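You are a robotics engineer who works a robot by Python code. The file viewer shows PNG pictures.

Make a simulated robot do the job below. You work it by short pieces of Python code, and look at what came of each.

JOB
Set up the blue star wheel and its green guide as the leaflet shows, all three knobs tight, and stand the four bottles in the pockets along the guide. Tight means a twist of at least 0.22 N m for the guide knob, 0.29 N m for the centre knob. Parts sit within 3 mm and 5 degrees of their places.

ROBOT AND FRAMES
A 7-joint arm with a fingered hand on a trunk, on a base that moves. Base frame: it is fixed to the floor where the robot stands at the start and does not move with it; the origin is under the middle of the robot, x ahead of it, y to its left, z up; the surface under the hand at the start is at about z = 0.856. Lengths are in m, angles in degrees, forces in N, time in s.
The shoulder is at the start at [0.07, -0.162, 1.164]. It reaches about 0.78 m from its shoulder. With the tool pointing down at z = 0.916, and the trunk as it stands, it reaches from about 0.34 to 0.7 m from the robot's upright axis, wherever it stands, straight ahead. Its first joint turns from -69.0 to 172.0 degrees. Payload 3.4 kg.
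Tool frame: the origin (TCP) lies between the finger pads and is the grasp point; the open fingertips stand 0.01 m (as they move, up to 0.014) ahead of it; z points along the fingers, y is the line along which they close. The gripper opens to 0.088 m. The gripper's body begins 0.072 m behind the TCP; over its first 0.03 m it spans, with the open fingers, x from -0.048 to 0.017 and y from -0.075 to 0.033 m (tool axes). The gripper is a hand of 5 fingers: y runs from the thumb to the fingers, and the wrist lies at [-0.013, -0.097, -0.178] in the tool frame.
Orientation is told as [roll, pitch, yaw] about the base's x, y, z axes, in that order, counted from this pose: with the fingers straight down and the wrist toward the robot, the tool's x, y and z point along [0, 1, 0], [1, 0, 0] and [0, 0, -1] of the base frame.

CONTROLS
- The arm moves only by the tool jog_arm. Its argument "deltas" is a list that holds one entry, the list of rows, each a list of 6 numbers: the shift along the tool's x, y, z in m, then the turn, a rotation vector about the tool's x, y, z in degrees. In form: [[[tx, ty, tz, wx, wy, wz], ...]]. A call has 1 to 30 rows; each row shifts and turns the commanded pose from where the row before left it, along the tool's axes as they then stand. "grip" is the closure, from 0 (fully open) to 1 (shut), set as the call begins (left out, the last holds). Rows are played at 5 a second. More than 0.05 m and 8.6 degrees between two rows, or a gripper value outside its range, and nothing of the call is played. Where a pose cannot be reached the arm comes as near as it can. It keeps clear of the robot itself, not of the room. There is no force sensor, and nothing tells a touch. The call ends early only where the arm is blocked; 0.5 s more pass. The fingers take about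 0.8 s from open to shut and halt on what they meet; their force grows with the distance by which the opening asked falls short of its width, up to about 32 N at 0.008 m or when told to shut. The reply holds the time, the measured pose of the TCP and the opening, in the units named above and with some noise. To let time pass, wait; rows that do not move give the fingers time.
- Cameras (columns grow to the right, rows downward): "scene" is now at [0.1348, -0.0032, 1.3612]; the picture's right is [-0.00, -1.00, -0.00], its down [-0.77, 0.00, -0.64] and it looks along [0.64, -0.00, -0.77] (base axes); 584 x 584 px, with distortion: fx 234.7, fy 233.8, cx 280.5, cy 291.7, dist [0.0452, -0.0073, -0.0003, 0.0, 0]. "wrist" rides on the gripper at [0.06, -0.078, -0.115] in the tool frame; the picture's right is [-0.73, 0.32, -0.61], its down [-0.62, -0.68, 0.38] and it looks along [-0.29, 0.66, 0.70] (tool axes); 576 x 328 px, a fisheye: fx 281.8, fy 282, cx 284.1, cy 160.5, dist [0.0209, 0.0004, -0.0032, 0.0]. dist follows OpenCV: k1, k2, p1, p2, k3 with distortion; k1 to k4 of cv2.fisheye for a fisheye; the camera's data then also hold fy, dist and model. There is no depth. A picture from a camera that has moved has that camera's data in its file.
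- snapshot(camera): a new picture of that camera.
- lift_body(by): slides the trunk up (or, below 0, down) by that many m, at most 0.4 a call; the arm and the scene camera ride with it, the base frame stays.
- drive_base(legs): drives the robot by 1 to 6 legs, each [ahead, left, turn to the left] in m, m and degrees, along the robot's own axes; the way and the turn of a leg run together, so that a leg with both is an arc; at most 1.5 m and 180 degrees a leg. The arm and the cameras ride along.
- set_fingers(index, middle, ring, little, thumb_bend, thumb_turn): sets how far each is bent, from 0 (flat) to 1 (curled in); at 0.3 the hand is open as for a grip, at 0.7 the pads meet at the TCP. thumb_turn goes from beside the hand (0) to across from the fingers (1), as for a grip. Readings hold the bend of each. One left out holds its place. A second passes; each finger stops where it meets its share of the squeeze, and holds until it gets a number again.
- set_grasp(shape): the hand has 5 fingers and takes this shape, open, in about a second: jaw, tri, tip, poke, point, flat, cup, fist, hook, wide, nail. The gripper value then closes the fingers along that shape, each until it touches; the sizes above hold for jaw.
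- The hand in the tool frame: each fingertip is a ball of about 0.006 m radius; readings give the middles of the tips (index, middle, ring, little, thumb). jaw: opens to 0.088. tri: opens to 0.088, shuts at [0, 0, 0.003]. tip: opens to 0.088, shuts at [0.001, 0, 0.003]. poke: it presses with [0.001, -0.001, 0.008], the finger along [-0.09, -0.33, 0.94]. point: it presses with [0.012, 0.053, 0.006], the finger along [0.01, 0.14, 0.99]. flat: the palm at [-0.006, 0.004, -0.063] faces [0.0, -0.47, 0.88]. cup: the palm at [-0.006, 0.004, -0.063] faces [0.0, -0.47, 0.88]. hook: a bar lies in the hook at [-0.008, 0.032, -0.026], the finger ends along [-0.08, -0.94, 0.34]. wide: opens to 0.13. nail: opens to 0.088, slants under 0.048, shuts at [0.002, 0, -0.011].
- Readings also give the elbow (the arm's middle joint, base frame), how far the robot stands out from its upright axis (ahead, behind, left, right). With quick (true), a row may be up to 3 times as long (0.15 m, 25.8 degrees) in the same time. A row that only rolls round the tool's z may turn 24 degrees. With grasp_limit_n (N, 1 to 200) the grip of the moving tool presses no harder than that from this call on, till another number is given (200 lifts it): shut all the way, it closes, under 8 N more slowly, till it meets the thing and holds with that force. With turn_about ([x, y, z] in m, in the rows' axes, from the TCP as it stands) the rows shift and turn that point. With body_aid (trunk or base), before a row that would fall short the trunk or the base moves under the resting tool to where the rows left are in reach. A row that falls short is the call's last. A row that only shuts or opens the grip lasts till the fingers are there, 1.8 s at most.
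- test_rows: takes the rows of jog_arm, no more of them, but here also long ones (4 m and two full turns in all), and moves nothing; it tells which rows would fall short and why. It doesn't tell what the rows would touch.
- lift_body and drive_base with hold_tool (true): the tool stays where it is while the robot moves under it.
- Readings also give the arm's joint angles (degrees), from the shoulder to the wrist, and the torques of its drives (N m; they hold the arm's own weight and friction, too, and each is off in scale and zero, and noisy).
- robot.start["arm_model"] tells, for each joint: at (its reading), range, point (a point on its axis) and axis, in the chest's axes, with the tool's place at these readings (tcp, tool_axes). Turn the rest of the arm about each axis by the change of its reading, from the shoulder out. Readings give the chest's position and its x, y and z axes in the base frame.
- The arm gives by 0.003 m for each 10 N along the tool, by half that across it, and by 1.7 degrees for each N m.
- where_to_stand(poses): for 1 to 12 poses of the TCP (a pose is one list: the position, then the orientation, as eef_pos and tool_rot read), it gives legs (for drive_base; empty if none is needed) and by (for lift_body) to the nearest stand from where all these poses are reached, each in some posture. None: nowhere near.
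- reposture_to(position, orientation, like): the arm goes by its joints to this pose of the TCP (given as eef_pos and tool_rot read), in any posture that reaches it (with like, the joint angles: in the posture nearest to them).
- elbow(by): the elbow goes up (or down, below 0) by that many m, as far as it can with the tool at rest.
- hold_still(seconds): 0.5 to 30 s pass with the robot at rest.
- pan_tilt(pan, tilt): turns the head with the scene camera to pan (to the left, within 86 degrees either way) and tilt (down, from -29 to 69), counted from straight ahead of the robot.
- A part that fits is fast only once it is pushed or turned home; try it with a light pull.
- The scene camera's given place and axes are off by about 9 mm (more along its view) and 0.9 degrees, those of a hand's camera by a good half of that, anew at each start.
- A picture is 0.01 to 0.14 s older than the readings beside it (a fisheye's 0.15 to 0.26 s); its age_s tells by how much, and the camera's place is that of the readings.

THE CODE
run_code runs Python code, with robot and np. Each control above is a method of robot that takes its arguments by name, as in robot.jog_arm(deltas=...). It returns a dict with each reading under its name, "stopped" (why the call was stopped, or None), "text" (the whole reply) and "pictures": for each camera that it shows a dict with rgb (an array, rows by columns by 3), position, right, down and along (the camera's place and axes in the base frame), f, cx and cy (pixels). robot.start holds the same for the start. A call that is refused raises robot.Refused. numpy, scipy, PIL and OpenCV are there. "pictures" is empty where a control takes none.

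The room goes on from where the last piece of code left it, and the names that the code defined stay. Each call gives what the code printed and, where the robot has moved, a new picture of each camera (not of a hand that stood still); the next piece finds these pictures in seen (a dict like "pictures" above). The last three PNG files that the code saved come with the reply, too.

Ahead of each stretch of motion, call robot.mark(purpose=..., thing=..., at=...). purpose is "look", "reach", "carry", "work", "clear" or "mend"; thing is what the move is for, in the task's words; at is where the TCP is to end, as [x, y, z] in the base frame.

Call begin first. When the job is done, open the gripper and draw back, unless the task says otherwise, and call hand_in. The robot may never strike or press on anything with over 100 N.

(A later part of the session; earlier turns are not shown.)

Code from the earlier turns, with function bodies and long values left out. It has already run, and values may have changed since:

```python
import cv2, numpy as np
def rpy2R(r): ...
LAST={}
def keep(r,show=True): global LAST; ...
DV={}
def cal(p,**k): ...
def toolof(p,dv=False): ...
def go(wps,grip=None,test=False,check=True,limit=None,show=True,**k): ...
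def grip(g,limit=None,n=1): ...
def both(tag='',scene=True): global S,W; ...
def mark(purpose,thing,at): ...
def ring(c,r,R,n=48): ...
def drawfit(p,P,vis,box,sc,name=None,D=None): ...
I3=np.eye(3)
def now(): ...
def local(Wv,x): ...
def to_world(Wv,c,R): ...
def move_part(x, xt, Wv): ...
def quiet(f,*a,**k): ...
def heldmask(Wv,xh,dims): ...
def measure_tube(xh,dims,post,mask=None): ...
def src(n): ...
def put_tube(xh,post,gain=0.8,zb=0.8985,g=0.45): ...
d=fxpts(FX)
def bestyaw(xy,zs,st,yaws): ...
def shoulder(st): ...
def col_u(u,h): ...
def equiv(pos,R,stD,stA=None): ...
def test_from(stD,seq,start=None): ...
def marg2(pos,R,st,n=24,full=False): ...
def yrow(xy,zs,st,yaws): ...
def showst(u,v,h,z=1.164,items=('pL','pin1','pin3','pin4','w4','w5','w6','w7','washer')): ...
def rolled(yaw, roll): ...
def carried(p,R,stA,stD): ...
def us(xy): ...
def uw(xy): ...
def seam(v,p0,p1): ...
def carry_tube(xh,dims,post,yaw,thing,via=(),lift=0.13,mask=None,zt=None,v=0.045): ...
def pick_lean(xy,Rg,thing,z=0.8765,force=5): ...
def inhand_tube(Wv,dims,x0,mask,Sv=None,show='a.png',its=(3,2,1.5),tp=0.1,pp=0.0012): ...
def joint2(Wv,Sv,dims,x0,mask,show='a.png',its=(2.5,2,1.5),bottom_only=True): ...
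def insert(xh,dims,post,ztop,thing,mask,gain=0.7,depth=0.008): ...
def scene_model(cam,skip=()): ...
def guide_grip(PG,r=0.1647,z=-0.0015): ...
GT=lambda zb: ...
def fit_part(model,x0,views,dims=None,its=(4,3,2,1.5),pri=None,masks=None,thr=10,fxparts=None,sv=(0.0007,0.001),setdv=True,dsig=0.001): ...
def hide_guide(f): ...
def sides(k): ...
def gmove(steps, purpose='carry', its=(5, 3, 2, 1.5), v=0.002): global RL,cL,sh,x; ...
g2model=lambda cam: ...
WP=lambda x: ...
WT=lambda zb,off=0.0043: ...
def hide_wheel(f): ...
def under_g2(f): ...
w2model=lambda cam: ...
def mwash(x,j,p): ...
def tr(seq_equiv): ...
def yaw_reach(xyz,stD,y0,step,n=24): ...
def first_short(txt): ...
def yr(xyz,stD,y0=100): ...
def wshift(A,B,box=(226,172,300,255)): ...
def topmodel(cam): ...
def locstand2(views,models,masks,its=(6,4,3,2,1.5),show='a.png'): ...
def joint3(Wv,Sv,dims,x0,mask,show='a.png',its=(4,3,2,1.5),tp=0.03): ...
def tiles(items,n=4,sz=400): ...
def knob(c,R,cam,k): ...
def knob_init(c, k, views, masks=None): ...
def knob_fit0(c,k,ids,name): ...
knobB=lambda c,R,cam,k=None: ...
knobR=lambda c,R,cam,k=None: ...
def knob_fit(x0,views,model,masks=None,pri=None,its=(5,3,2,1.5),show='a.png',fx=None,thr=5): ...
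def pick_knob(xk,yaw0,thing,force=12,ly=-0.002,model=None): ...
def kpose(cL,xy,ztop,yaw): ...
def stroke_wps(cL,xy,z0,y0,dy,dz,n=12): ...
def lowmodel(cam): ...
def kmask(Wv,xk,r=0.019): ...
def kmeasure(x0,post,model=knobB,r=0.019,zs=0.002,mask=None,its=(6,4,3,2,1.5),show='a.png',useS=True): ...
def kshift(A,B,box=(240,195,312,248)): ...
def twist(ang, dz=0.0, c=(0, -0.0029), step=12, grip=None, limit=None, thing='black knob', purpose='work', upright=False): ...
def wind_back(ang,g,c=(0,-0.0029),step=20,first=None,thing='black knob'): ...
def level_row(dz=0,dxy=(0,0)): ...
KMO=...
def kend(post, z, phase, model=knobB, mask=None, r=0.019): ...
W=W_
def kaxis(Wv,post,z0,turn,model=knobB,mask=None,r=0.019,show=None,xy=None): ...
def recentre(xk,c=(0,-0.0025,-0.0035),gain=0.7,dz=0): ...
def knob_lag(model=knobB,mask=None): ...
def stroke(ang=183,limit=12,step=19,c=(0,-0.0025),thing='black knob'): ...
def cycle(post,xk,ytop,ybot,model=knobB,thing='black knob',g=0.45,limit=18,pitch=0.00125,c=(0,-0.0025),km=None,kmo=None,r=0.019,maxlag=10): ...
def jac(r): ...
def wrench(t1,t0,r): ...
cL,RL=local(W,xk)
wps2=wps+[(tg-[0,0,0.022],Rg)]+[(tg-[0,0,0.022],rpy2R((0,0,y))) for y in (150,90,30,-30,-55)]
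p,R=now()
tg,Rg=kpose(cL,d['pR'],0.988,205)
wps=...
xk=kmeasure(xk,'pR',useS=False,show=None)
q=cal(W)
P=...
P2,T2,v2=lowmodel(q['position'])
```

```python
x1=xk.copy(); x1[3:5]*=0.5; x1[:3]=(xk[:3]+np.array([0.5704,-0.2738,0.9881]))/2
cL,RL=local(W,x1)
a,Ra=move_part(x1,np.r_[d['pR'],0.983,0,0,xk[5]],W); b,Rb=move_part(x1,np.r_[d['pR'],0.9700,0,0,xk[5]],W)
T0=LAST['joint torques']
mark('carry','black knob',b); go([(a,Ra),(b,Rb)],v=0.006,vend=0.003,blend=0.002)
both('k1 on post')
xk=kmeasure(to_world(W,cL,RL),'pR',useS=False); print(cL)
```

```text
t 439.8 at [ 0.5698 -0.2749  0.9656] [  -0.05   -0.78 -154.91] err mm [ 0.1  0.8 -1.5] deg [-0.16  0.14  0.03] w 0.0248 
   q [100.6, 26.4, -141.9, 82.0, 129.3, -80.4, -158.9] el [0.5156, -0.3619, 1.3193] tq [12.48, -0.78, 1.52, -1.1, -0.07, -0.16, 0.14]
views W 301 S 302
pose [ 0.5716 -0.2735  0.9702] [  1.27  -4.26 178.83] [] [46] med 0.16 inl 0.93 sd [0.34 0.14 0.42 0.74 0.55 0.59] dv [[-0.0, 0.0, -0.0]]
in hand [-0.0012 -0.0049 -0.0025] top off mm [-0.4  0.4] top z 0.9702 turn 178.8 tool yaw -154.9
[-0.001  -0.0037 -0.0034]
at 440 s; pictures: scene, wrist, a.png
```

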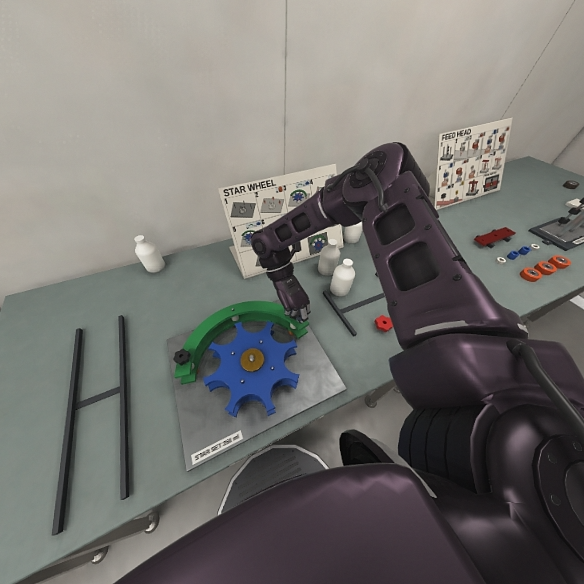

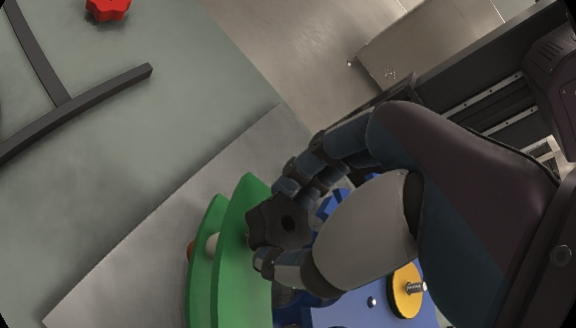

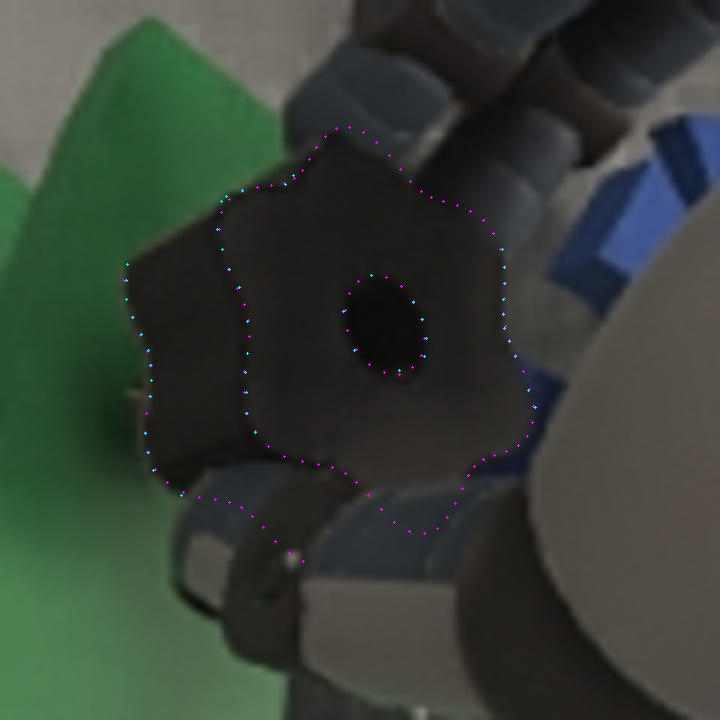

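```python
def stroke2(ang,first,c=(0,-0.0025),step=19,thing='black knob',limit=None):
    p,R=now(); n=int(np.ceil(abs(ang)/step))+1; wts=np.ones(n); wts[0]=wts[-1]=0.5; wts/=wts.sum()
    rows=[[float(v) for v in first]]+[[0,0,0,0,0,float(ang*w_)] for w_ in wts]
    kw={} if limit is None else dict(grasp_limit_n=limit,grip=1.0)
    mark('work',thing,p); r=keep(robot.jog_arm(deltas=[rows],turn_about=[float(c[0]),float(c[1]),0.0],**kw),False)
    print('  stroke t',r['time_s'],r['eef_pos'],r['tool_rot'],'w',r['grip_width'],'stop',r['stopped'],'tq',r['joint torques'],'tips',[r['fingertips'][i] for i in (0,1,4)],'q',r['joint angles']); return r
f=level_row(dz=-0.0012); f[3:]*=0.8; print(f)
stroke2(250,f,c=(-0.0004,-0.003))
both('k1 first stroke')
xe,lag,yaw=knob_lag(knobB,None); print(xe,lag,yaw)
xk2=kmeasure(to_world(W,cL,RL),'pR',useS=False)
```

```text
[ 0.     -0.      0.0012  0.6234  0.0437 -0.    ]
  stroke t 443.9 [0.5742, -0.275, 0.9654] [0.2, -0.5, -45.1] w 0.0236 stop None tq [10.83, 0.24, 0.75, 0.25, 0.15, -1.42, -0.01] tips [[0.0072, 0.0158, 0.0038], [-0.0077, 0.0159, 0.003], [0.0007, -0.0221, 0.0029]] q [102.8, 34.2, -140.7, 122.3, 54.0, -81.3, 155.9]
views W 303 S 304
[ 0.5717 -0.2726  0.969  -0.2387] 1.3665651963317806 -45.04316275738884
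pose [ 0.5717 -0.2723  0.9696] [  1.26   0.35 -73.46] [] [45] med 0.18 inl 0.91 sd [0.15 0.3  0.4  0.42 0.63 0.51] dv [[-0.0, -0.0, -0.0]]
in hand [ 0.0015 -0.0052 -0.0039] top off mm [-0.2  1.6] top z 0.9696 turn -73.5 tool yaw -45.1
at 444 s; pictures: scene, wrist, b.png, a.png
```

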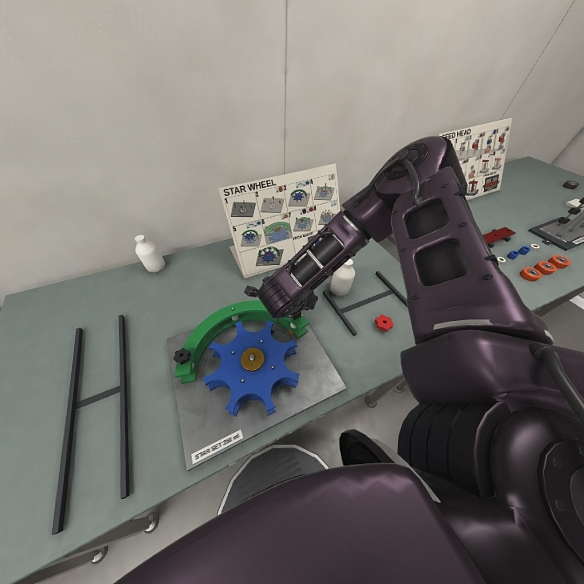

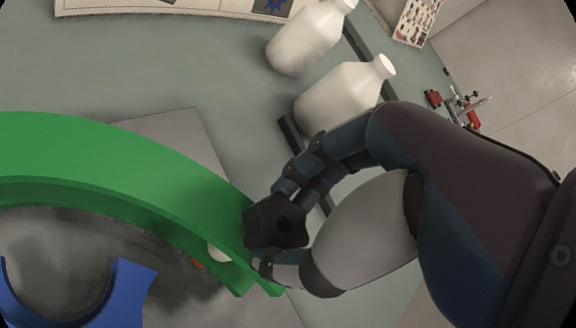

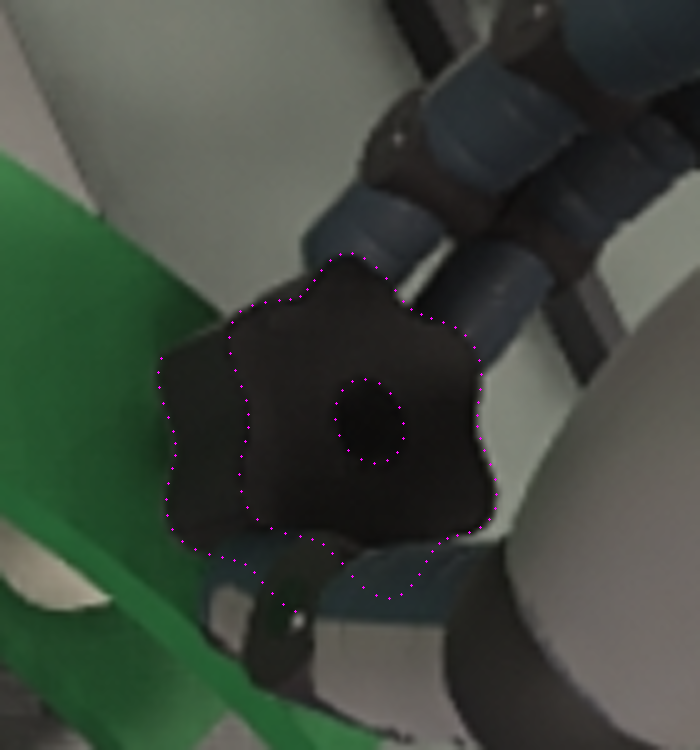

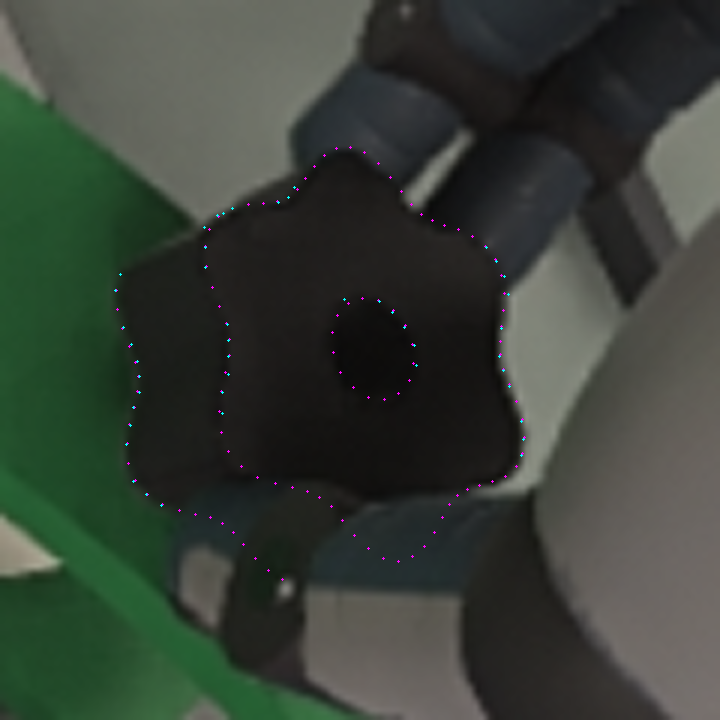

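```python
wind_back(241.4,0.45,c=(0,-0.003),first=level_row(dz=-0.0003))
both('k1 back')
xk=kaxis(W,'pR',0.969,xe[3],knobB,KMO,0.019,show='a.png')
```

```text
t 448.4 [0.5692, -0.2746, 0.9648] [-0.4, -0.5, -163.6] w 0.0493 stop None q [98.5, 29.7, -138.1, 80.4, 130.3, -81.2, -153.4]
views W 305 S 306
305 top z 0.9689 +-0.17 turn 46.3 n 97 med 0.17 in hand [-0.0009 -0.0039 -0.0032] tool yaw -163.5 dv [-0.  -0.9  1. ]
at 448 s; pictures: scene, wrist, a.png
```

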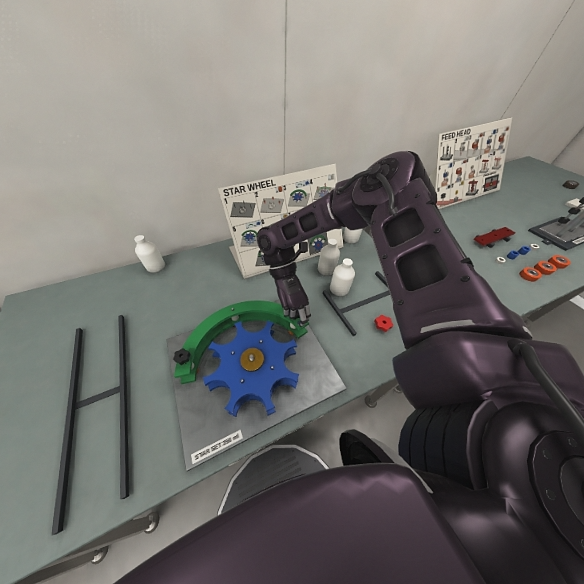

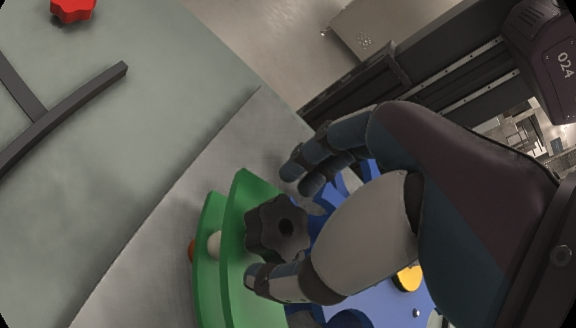

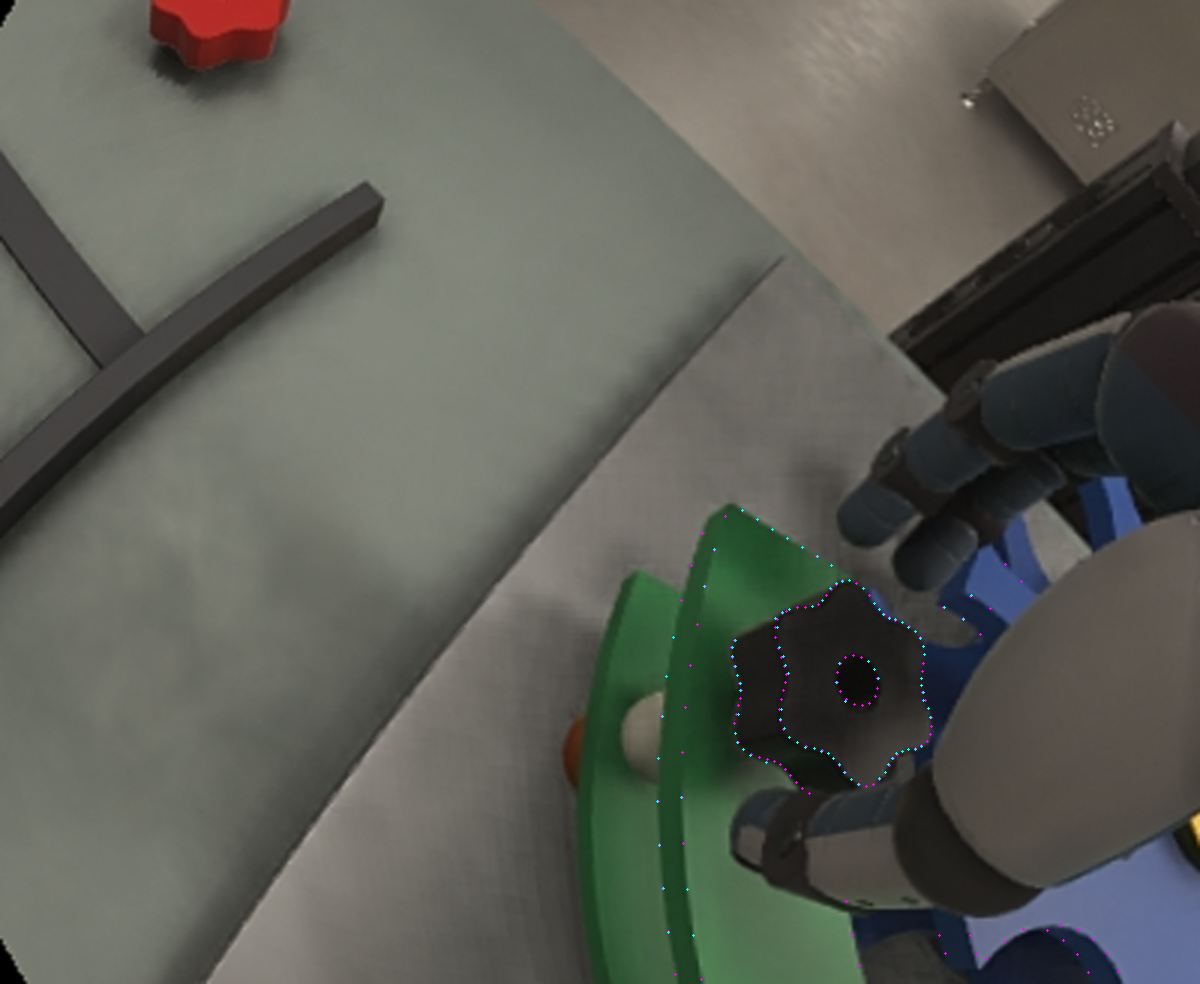

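```python
for i in range(4):
    xn,xe=cycle('pR',xk,205,-44,limit=18,c=(0,-0.003),maxlag=4)
    if xn is None: print('seated?'); break
    xk=xn
```

```text
stroke t 453.6 [0.575, -0.2753, 0.9656] [0.1, 0.4, -44.3] w 0.0198 stop None tq [9.86, -0.77, 1.46, 1.16, 0.51, -0.57, -0.09] tips [[0.0081, 0.0156, 0.0029], [-0.0065, 0.0145, 0.0028], [0.0008, -0.0229, 0.0028]]
  turned 240 lag -0.2 -> 1.9
308 top z 0.9681 +-0.17 turn 45.2 n 105 med 0.19 in hand [-0.0002 -0.0042 -0.0048] tool yaw -162.9 dv [-0.8 -1.2  0.2]
  stroke t 463.7 [0.576, -0.2743, 0.9631] [0.1, 0.1, -43.7] w 0.0202 stop None tq [10.11, -1.28, 1.86, 1.8, 0.59, -0.41, -0.08] tips [[0.007, 0.0152, 0.0049], [-0.0075, 0.0145, 0.0031], [0.0027, -0.0229, 0.0017]]
  turned 241 lag -2.0 -> -1.3
310 top z 0.9672 +-0.18 turn 45.0 n 93 med 0.15 in hand [-0.     -0.0037 -0.0043] tool yaw -165.2 dv [-0.8 -1.4 -0.1]
  stroke t 473.6 [0.5755, -0.2743, 0.9641] [0.4, 0.6, -43.9] w 0.0194 stop None tq [8.42, 0.0, 0.68, 1.79, 1.25, -1.19, -0.27] tips [[0.0077, 0.013, 0.0028], [-0.0087, 0.0143, 0.0025], [0.0011, -0.0218, 0.0014]]
  turned 239 lag 0.2 -> -7.2
seated?
at 474 s; pictures: scene, wrist, b.png
```

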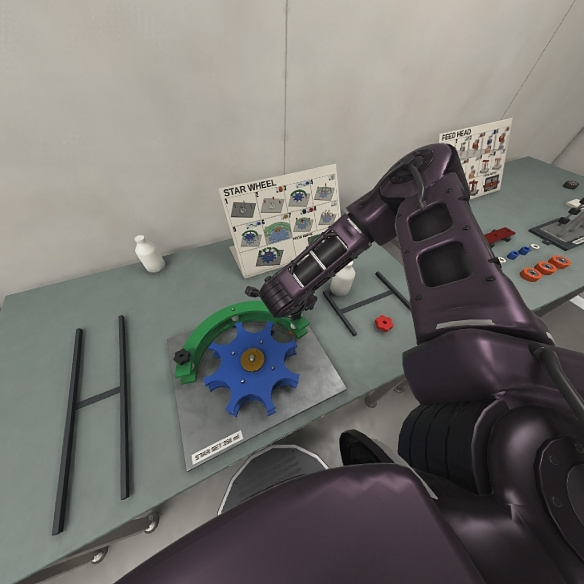

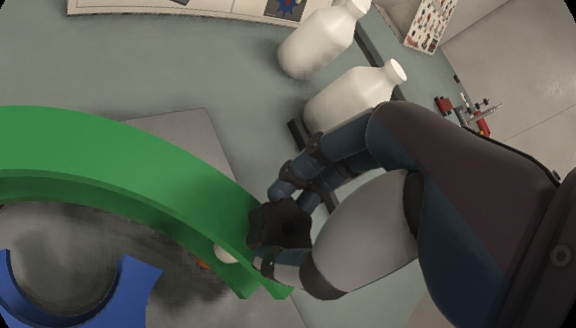

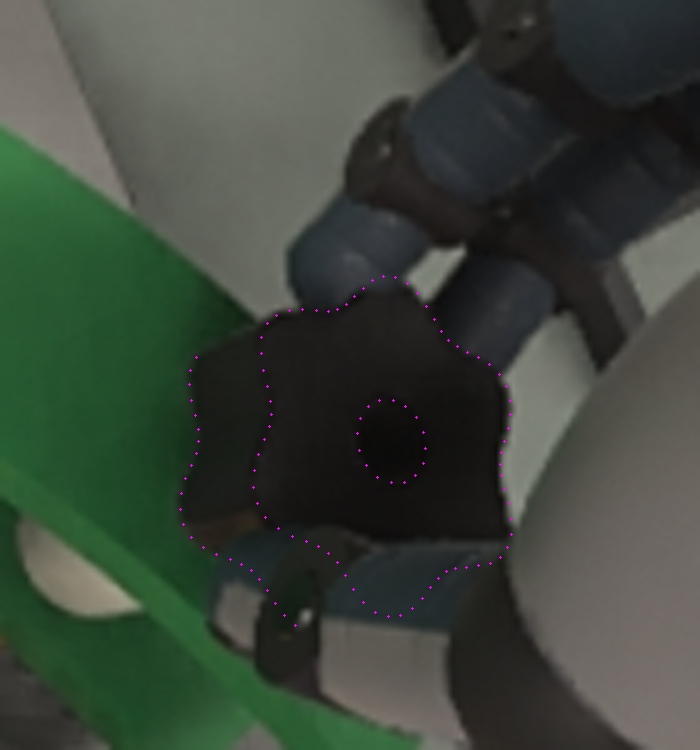

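```python
wind_back(232.8,0.45,c=(0,-0.003),first=level_row(dz=-0.0012))
both('k1 back',False)
xk=kaxis(W,'pR',0.9664,xe[3],knobB,KMO,0.019,show='a.png'); print(toolof(W,True)[0],now()[0])
```

```text
t 477.4 [0.5699, -0.2744, 0.9603] [0.2, -0.6, -170.8] w 0.0482 stop None q [97.1, 31.3, -136.1, 79.1, 131.6, -81.0, -148.4]
views W 312 S 306
312 top z 0.9663 +-0.16 turn 37.5 n 98 med 0.23 in hand [-0.0004 -0.0031 -0.0048] tool yaw -171.3 dv [-1.2 -1.   1.1]
[ 0.5689 -0.2747  0.9616] [ 0.5695 -0.2748  0.9604]
at 477 s; pictures: scene, wrist, a.png
```

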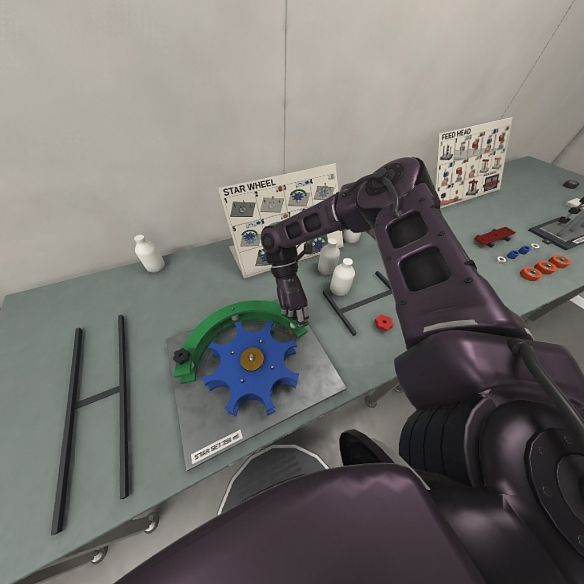

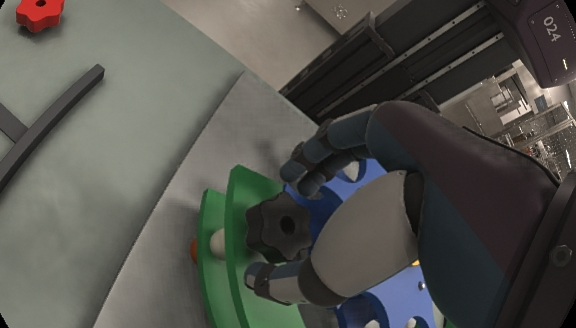

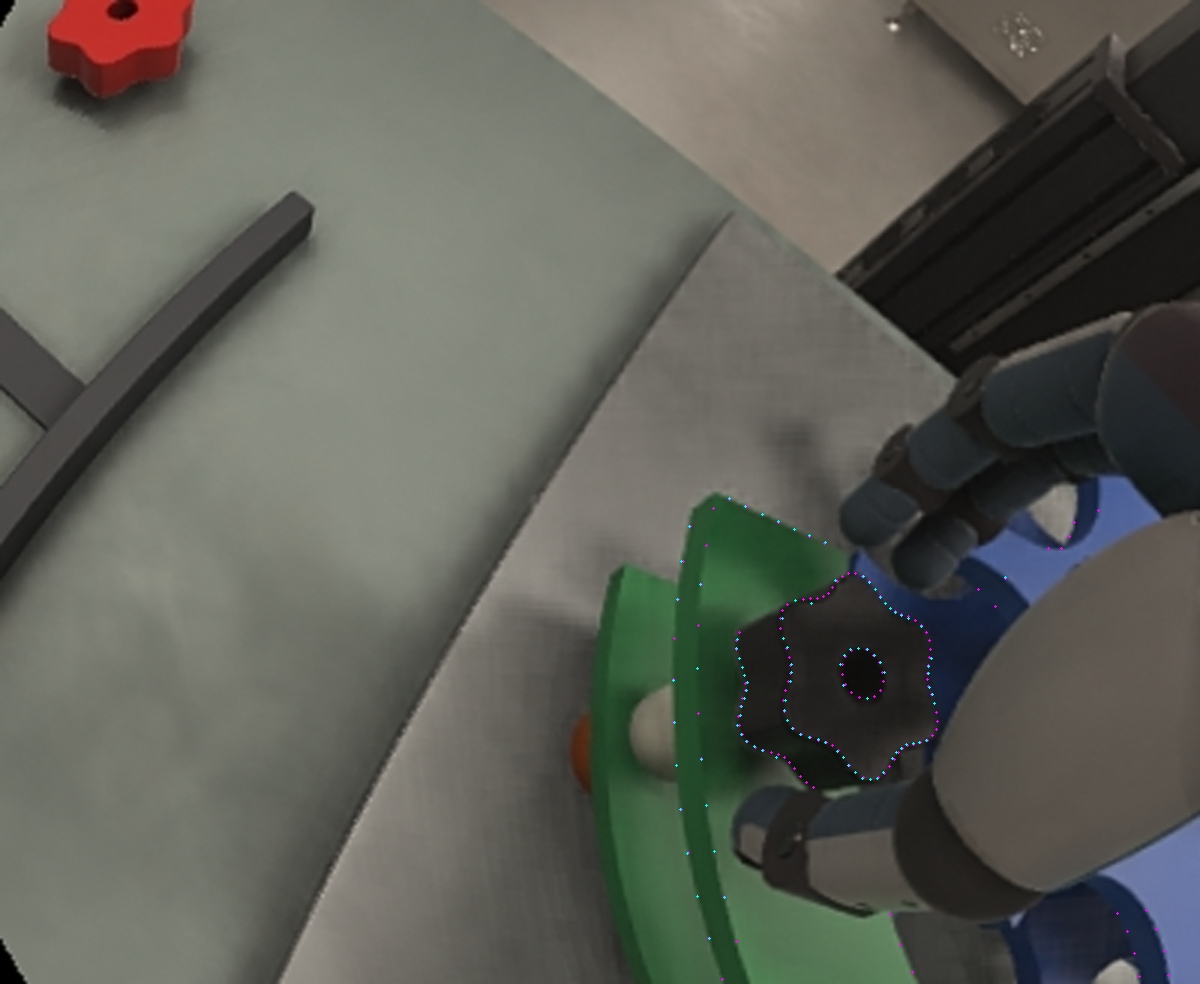

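```python
xn,xe=cycle('pR',xk,205,-46,limit=18,c=(0,-0.003),maxlag=8)
if xn is None: print('seated?')
else: xk=xn
```

```text
stroke t 482.5 [0.5749, -0.2755, 0.9599] [0.0, -0.3, -45.6] w 0.0204 stop None tq [10.46, -0.29, 1.28, 0.27, 0.28, -1.05, 0.04] tips [[0.008, 0.0157, 0.0036], [-0.0058, 0.015, 0.004], [0.0012, -0.0218, 0.002]]
  turned 235 lag -1.2 -> -0.3
314 top z 0.9657 +-0.22 turn 43.2 n 103 med 0.18 in hand [-0.0005 -0.0049 -0.0051] tool yaw -165.8 dv [ 0.6 -1.4  0.3]
at 487 s; pictures: scene, wrist, b.png
```

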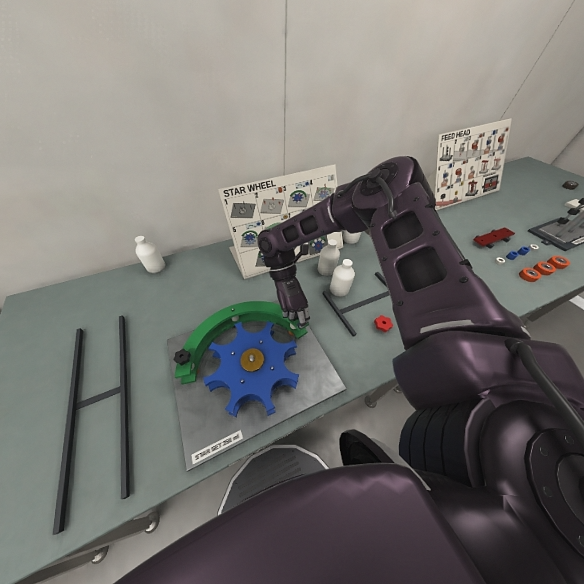

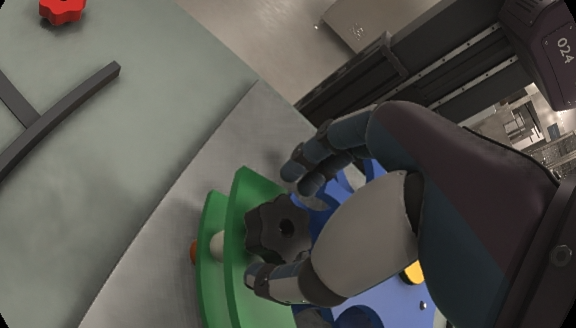

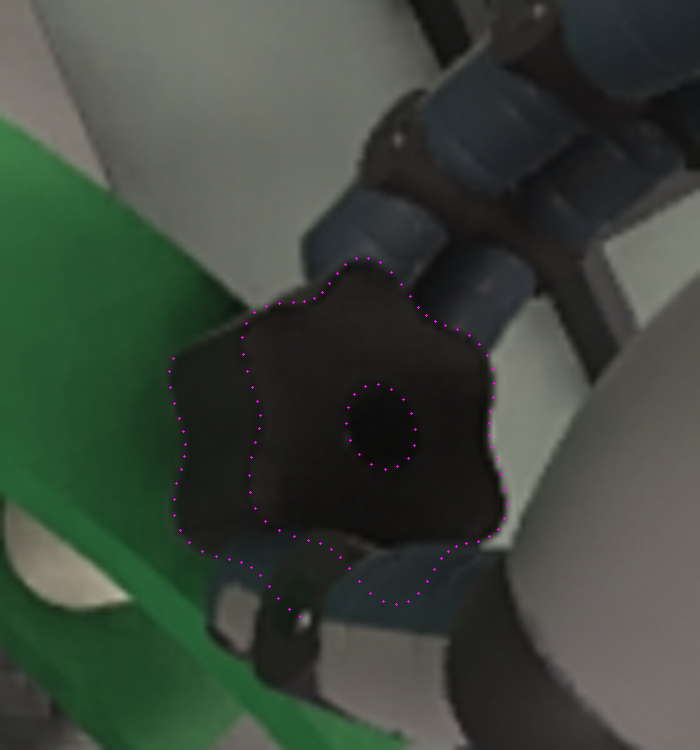

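```python
xn,xe=cycle('pR',xk,205,-46,limit=18,c=(0,-0.003),maxlag=6)
if xn is None: print('seated?')
else: xk=xn
```

```text
stroke t 492.8 [0.5753, -0.2758, 0.9606] [0.1, 0.0, -46.2] w 0.0205 stop None tq [9.05, -1.62, 2.05, 1.61, 0.41, -0.16, 0.04] tips [[0.0073, 0.015, 0.0026], [-0.0054, 0.0142, 0.0038], [0.0023, -0.0235, 0.0023]]
  turned 240 lag -1.0 -> 0.7
316 top z 0.9647 +-0.25 turn 42.8 n 96 med 0.21 in hand [-0.0003 -0.0039 -0.0032] tool yaw -165.3 dv [ 0.9 -0.7  1.1]
at 498 s; pictures: scene, wrist, b.png
```

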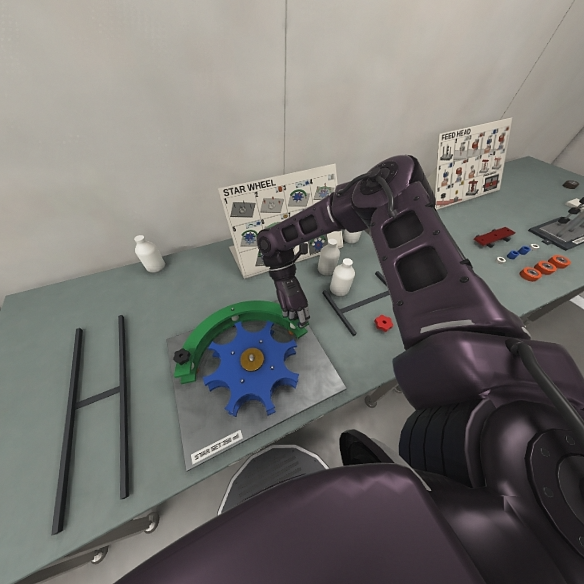

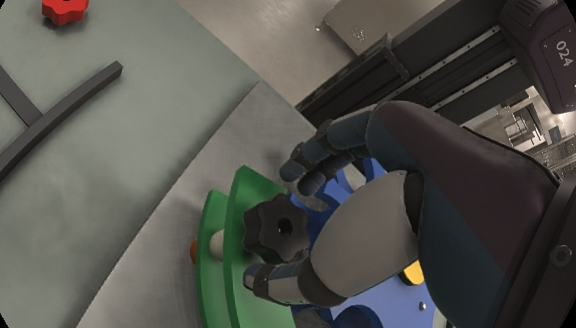

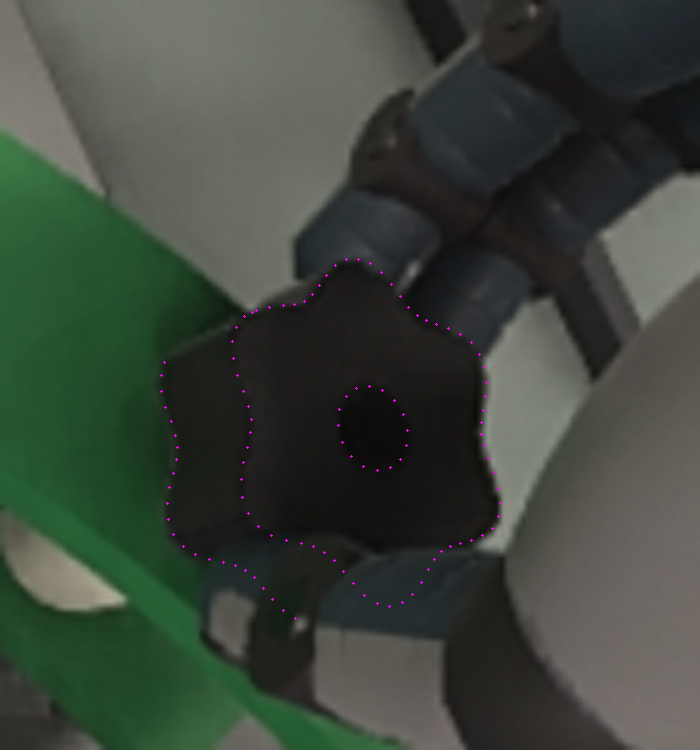

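```python
mark('work','black knob',now()[0]); quiet(grip,1.0,20)
print('tq',LAST['joint torques'])
def turn_more(ang,c=(0,-0.003),thing='black knob',step=19):
    p,R=now(); n=int(np.ceil(abs(ang)/step))+1; wts=np.ones(n); wts[0]=wts[-1]=0.5; wts/=wts.sum()
    rows=[[0,0,0,0,0,float(ang*w_)] for w_ in wts]
    mark('work',thing,p); r=keep(robot.jog_arm(deltas=[rows],turn_about=[float(c[0]),float(c[1]),0.0]),False)
    print('  turn t',r['time_s'],r['eef_pos'],r['tool_rot'],'w',r['grip_width'],'stop',r['stopped'],'tq',r['joint torques'],'tips',[r['fingertips'][i] for i in (0,1,4)]); return r
for ang in (100,70,70):
    r=turn_more(ang); quiet(both,'turned',False); xe,lag,yaw=knob_lag(knobB,None); print('lag %.1f yaw %.1f'%(lag,yaw))
    if abs(lag)>6 or r['joint torques'][6]>0.35: break
```

```text
tq [12.32, -0.79, 2.08, -1.63, 0.08, -0.21, 0.03]
  turn t 500.9 [0.5702, -0.2695, 0.9604] [0.4, 0.2, 95.0] w 0.0182 stop None tq [11.59, 0.77, 3.28, -2.7, -0.4, 1.17, 0.05] tips [[0.0074, 0.014, 0.0044], [-0.0073, 0.0163, 0.0031], [-0.0035, -0.0234, 0.002]]
lag 6.9 yaw 95.0
at 501 s; pictures: scene, wrist, b.png
```

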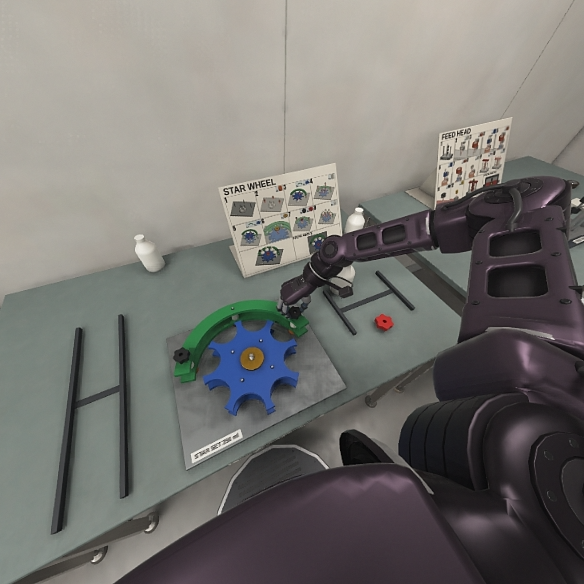

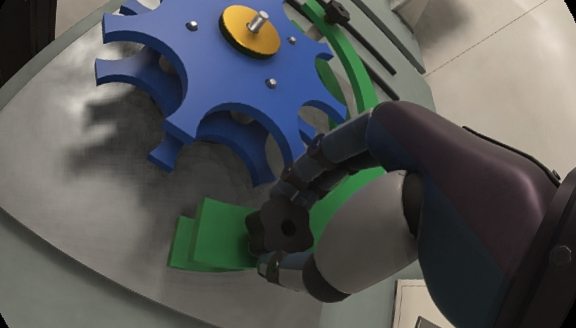

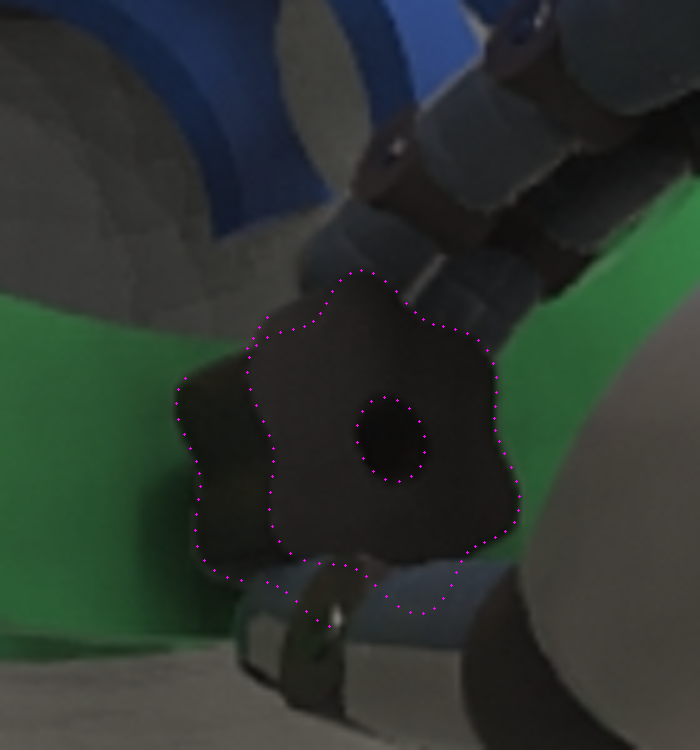

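```python
r=turn_more(30); quiet(both,'turned',False); xe,lag,yaw=knob_lag(knobB,None); print('lag %.1f yaw %.1f'%(lag,yaw),xe)
```

```text
turn t 502.0 [0.5725, -0.2685, 0.9604] [0.6, 0.2, 64.8] w 0.0178 stop None tq [9.14, -1.64, 2.37, -2.13, -0.17, 0.05, 0.28] tips [[0.0078, 0.0134, 0.004], [-0.008, 0.0165, 0.0044], [-0.0047, -0.0222, 0.0021]]
lag 13.0 yaw 64.9 [ 0.572  -0.2731  0.9644  1.8833]
at 502 s; pictures: scene, wrist, b.png
```

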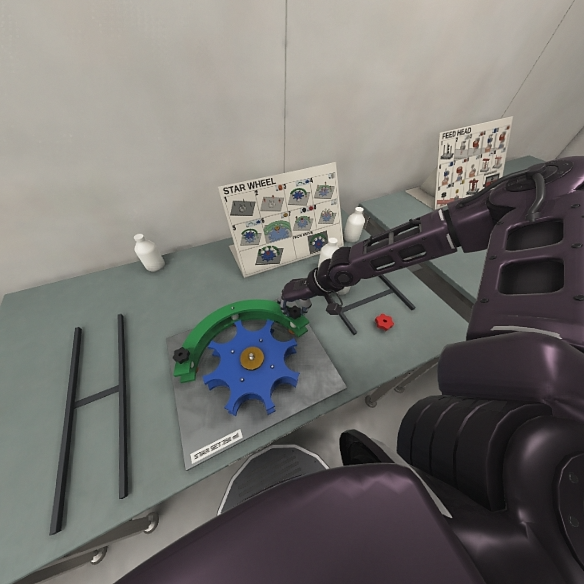

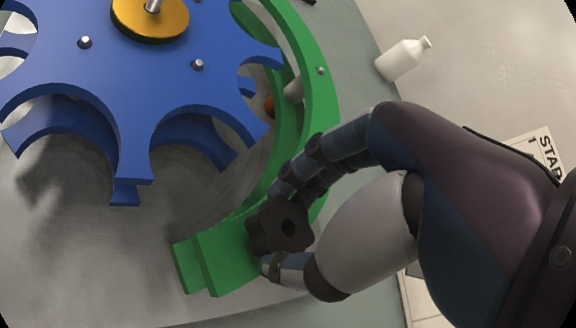

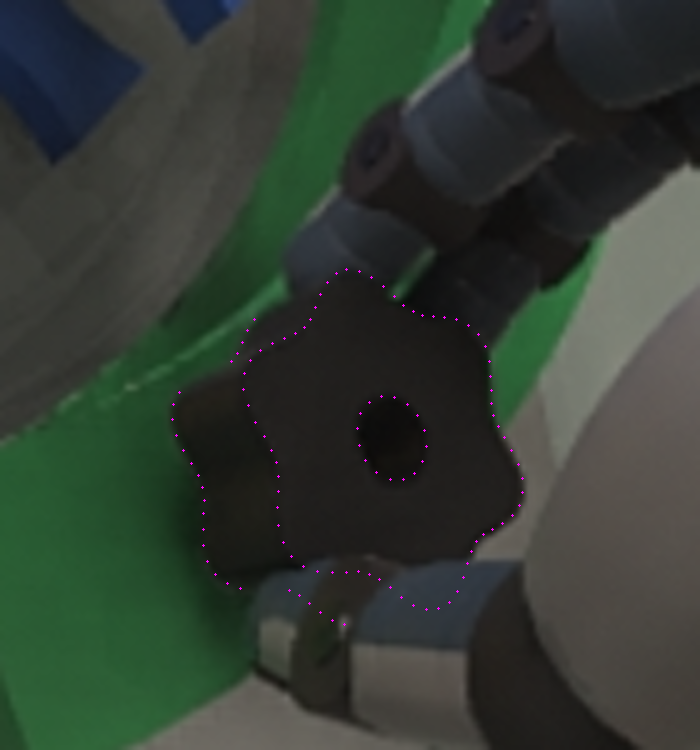

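```python
r=turn_more(30); quiet(both,'turned',False); xe,lag,yaw=knob_lag(knobB,None); print('lag %.1f yaw %.1f'%(lag,yaw),xe)
```

```text
turn t 503.1 [0.5766, -0.2713, 0.9605] [0.1, 0.2, 35.2] w 0.0167 stop None tq [6.7, 1.27, 1.99, 2.44, 0.62, 0.06, 0.39] tips [[0.0092, 0.0143, 0.0036], [-0.0067, 0.0127, 0.0033], [-0.0047, -0.0212, 0.0018]]
lag -29.8 yaw 35.2 [ 0.5718 -0.2736  0.9648  1.6654]
at 503 s; pictures: scene, wrist, b.png
```

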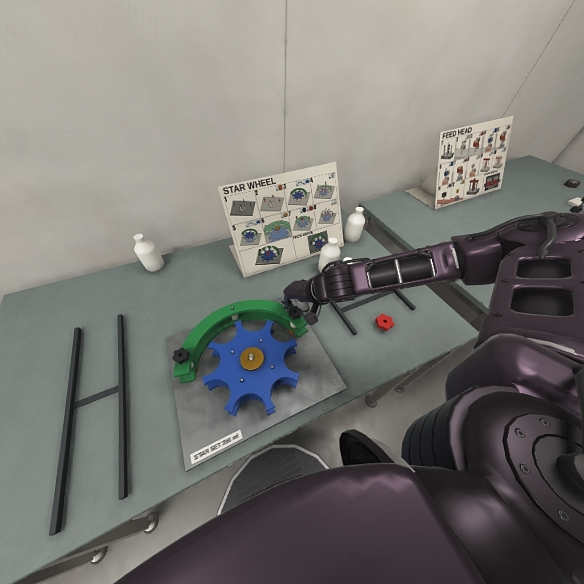

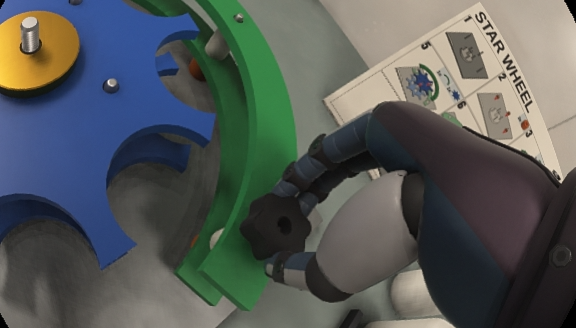

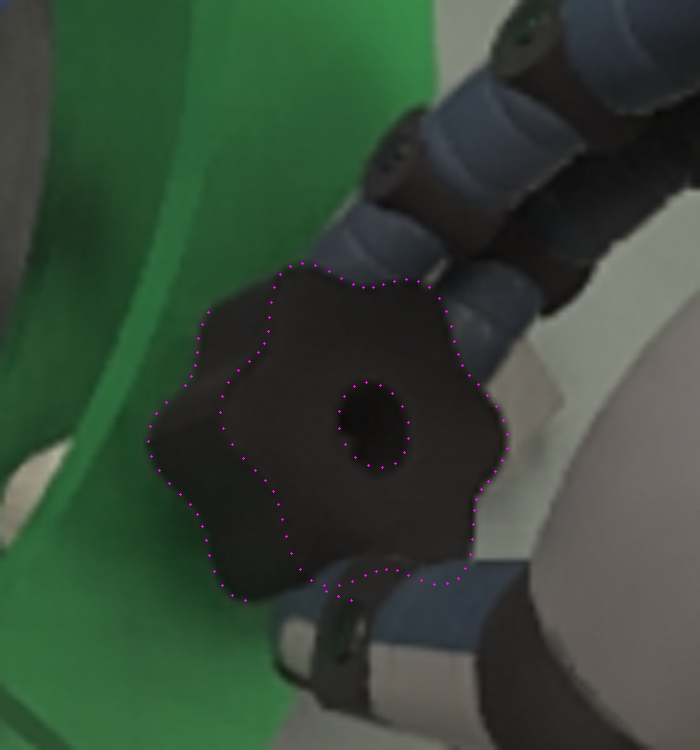

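```python
r=turn_more(15); quiet(both,'turned',False); xe2,lag,yaw=knob_lag(knobB,None); print('lag %.1f yaw %.1f'%(lag,yaw),xe2,np.degrees(xe2[3]-xe[3]))
T1=[r['joint torques']]
for i in range(3):
    rr=robot.snapshot(camera='wrist'); 
    if 'joint torques' in rr: T1.append(rr['joint torques'])
print(T1)
```

```text
turn t 504.0 [0.5784, -0.2774, 0.9586] [-0.5, 0.1, 19.7] w 0.0187 stop None tq [6.28, -2.91, 2.49, 7.35, 1.13, 2.15, 0.83] tips [[-0.0001, 0.0141, 0.0028], [-0.0079, 0.0114, 0.002], [-0.0005, -0.0215, 0.0024]]
lag -23.7 yaw 19.8 [ 0.572  -0.2767  0.9633  1.5026] -9.32276208057411
[[6.28, -2.91, 2.49, 7.35, 1.13, 2.15, 0.83]]
at 504 s; pictures: scene, wrist, b.png
```

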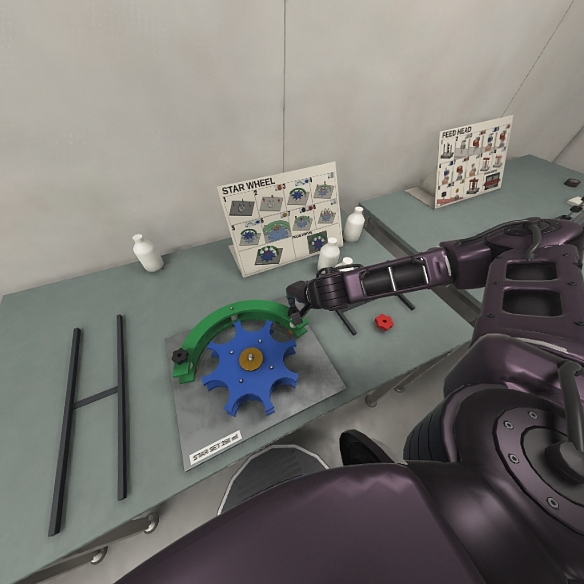

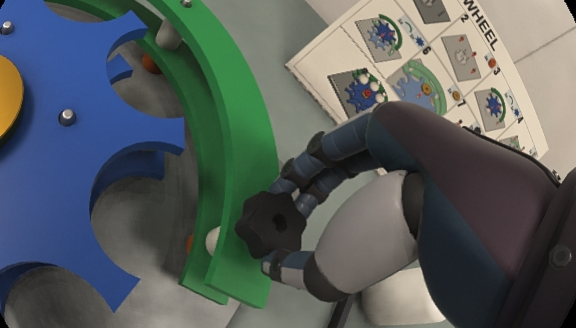

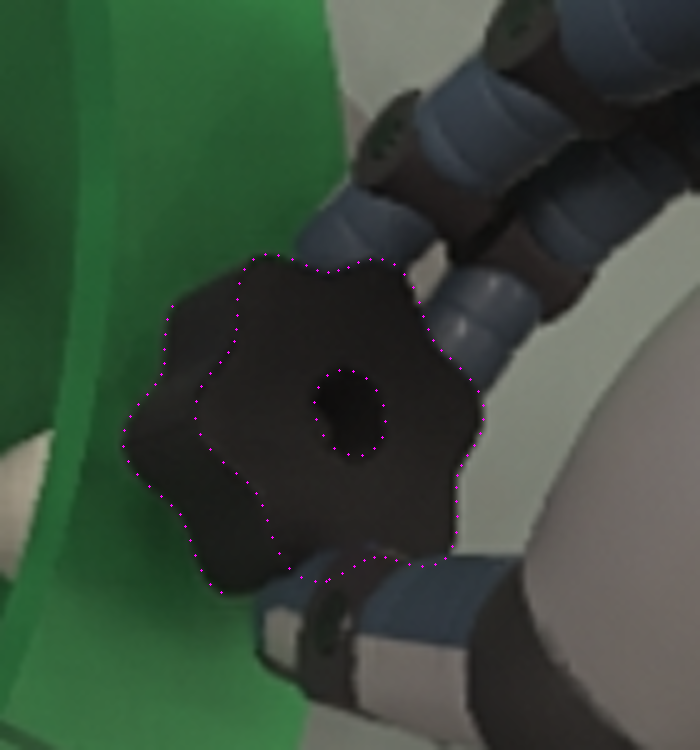

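```python
T1=np.array(T1[0]); RL_=LAST
mark('clear','black knob',now()[0]); grip(0.45); T0=np.array(LAST['joint torques']); print(T0,LAST['eef_pos'],LAST['tool_rot'],LAST['joint angles'],RL_['joint angles'])
wrench(T1,T0,LAST)
both('k1 released')
xk=kaxis(W,'pR',0.9646,xe2[3],knobB,KMO,0.019,show='a.png'); print(np.degrees(xk[5]))
```

```text
grip 0.45 w 0.0485 tips [[0.0069, 0.0298, 0.0036], [-0.0067, 0.03, 0.0038], [-0.0211, -0.0056, -0.0458], [-0.0307, -0.0062, -0.0524], [0.0003, -0.0313, 0.0016]] bend [0.48, 0.48, 0.95, 0.96, 0.48, 1.0] None
[ 6.99  1.24  2.47  2.06 -0.56  0.28  0.02] [0.5743, -0.2745, 0.9608] [-0.3, 0.2, 19.7] [82.1, 66.4, -114.4, 127.0, 27.5, -53.7, 78.6] [82.3, 66.7, -114.5, 126.8, 27.4, -53.5, 78.2]
dtau [-0.71 -4.15  0.02  5.29  1.69  1.87  0.81] F [-10.4   9.2   4. ] M [-0.08  0.16 -0.64] sd Mz 0.09
views W 321 S 322
321 top z 0.9651 +-0.12 turn 25.8 n 228 med 0.19 in hand [ 0.0022 -0.0031 -0.0045] tool yaw 19.8 dv [ 1.1 -0.5  0.1]
85.75724240748394
at 506 s; pictures: scene, wrist, a.png
```

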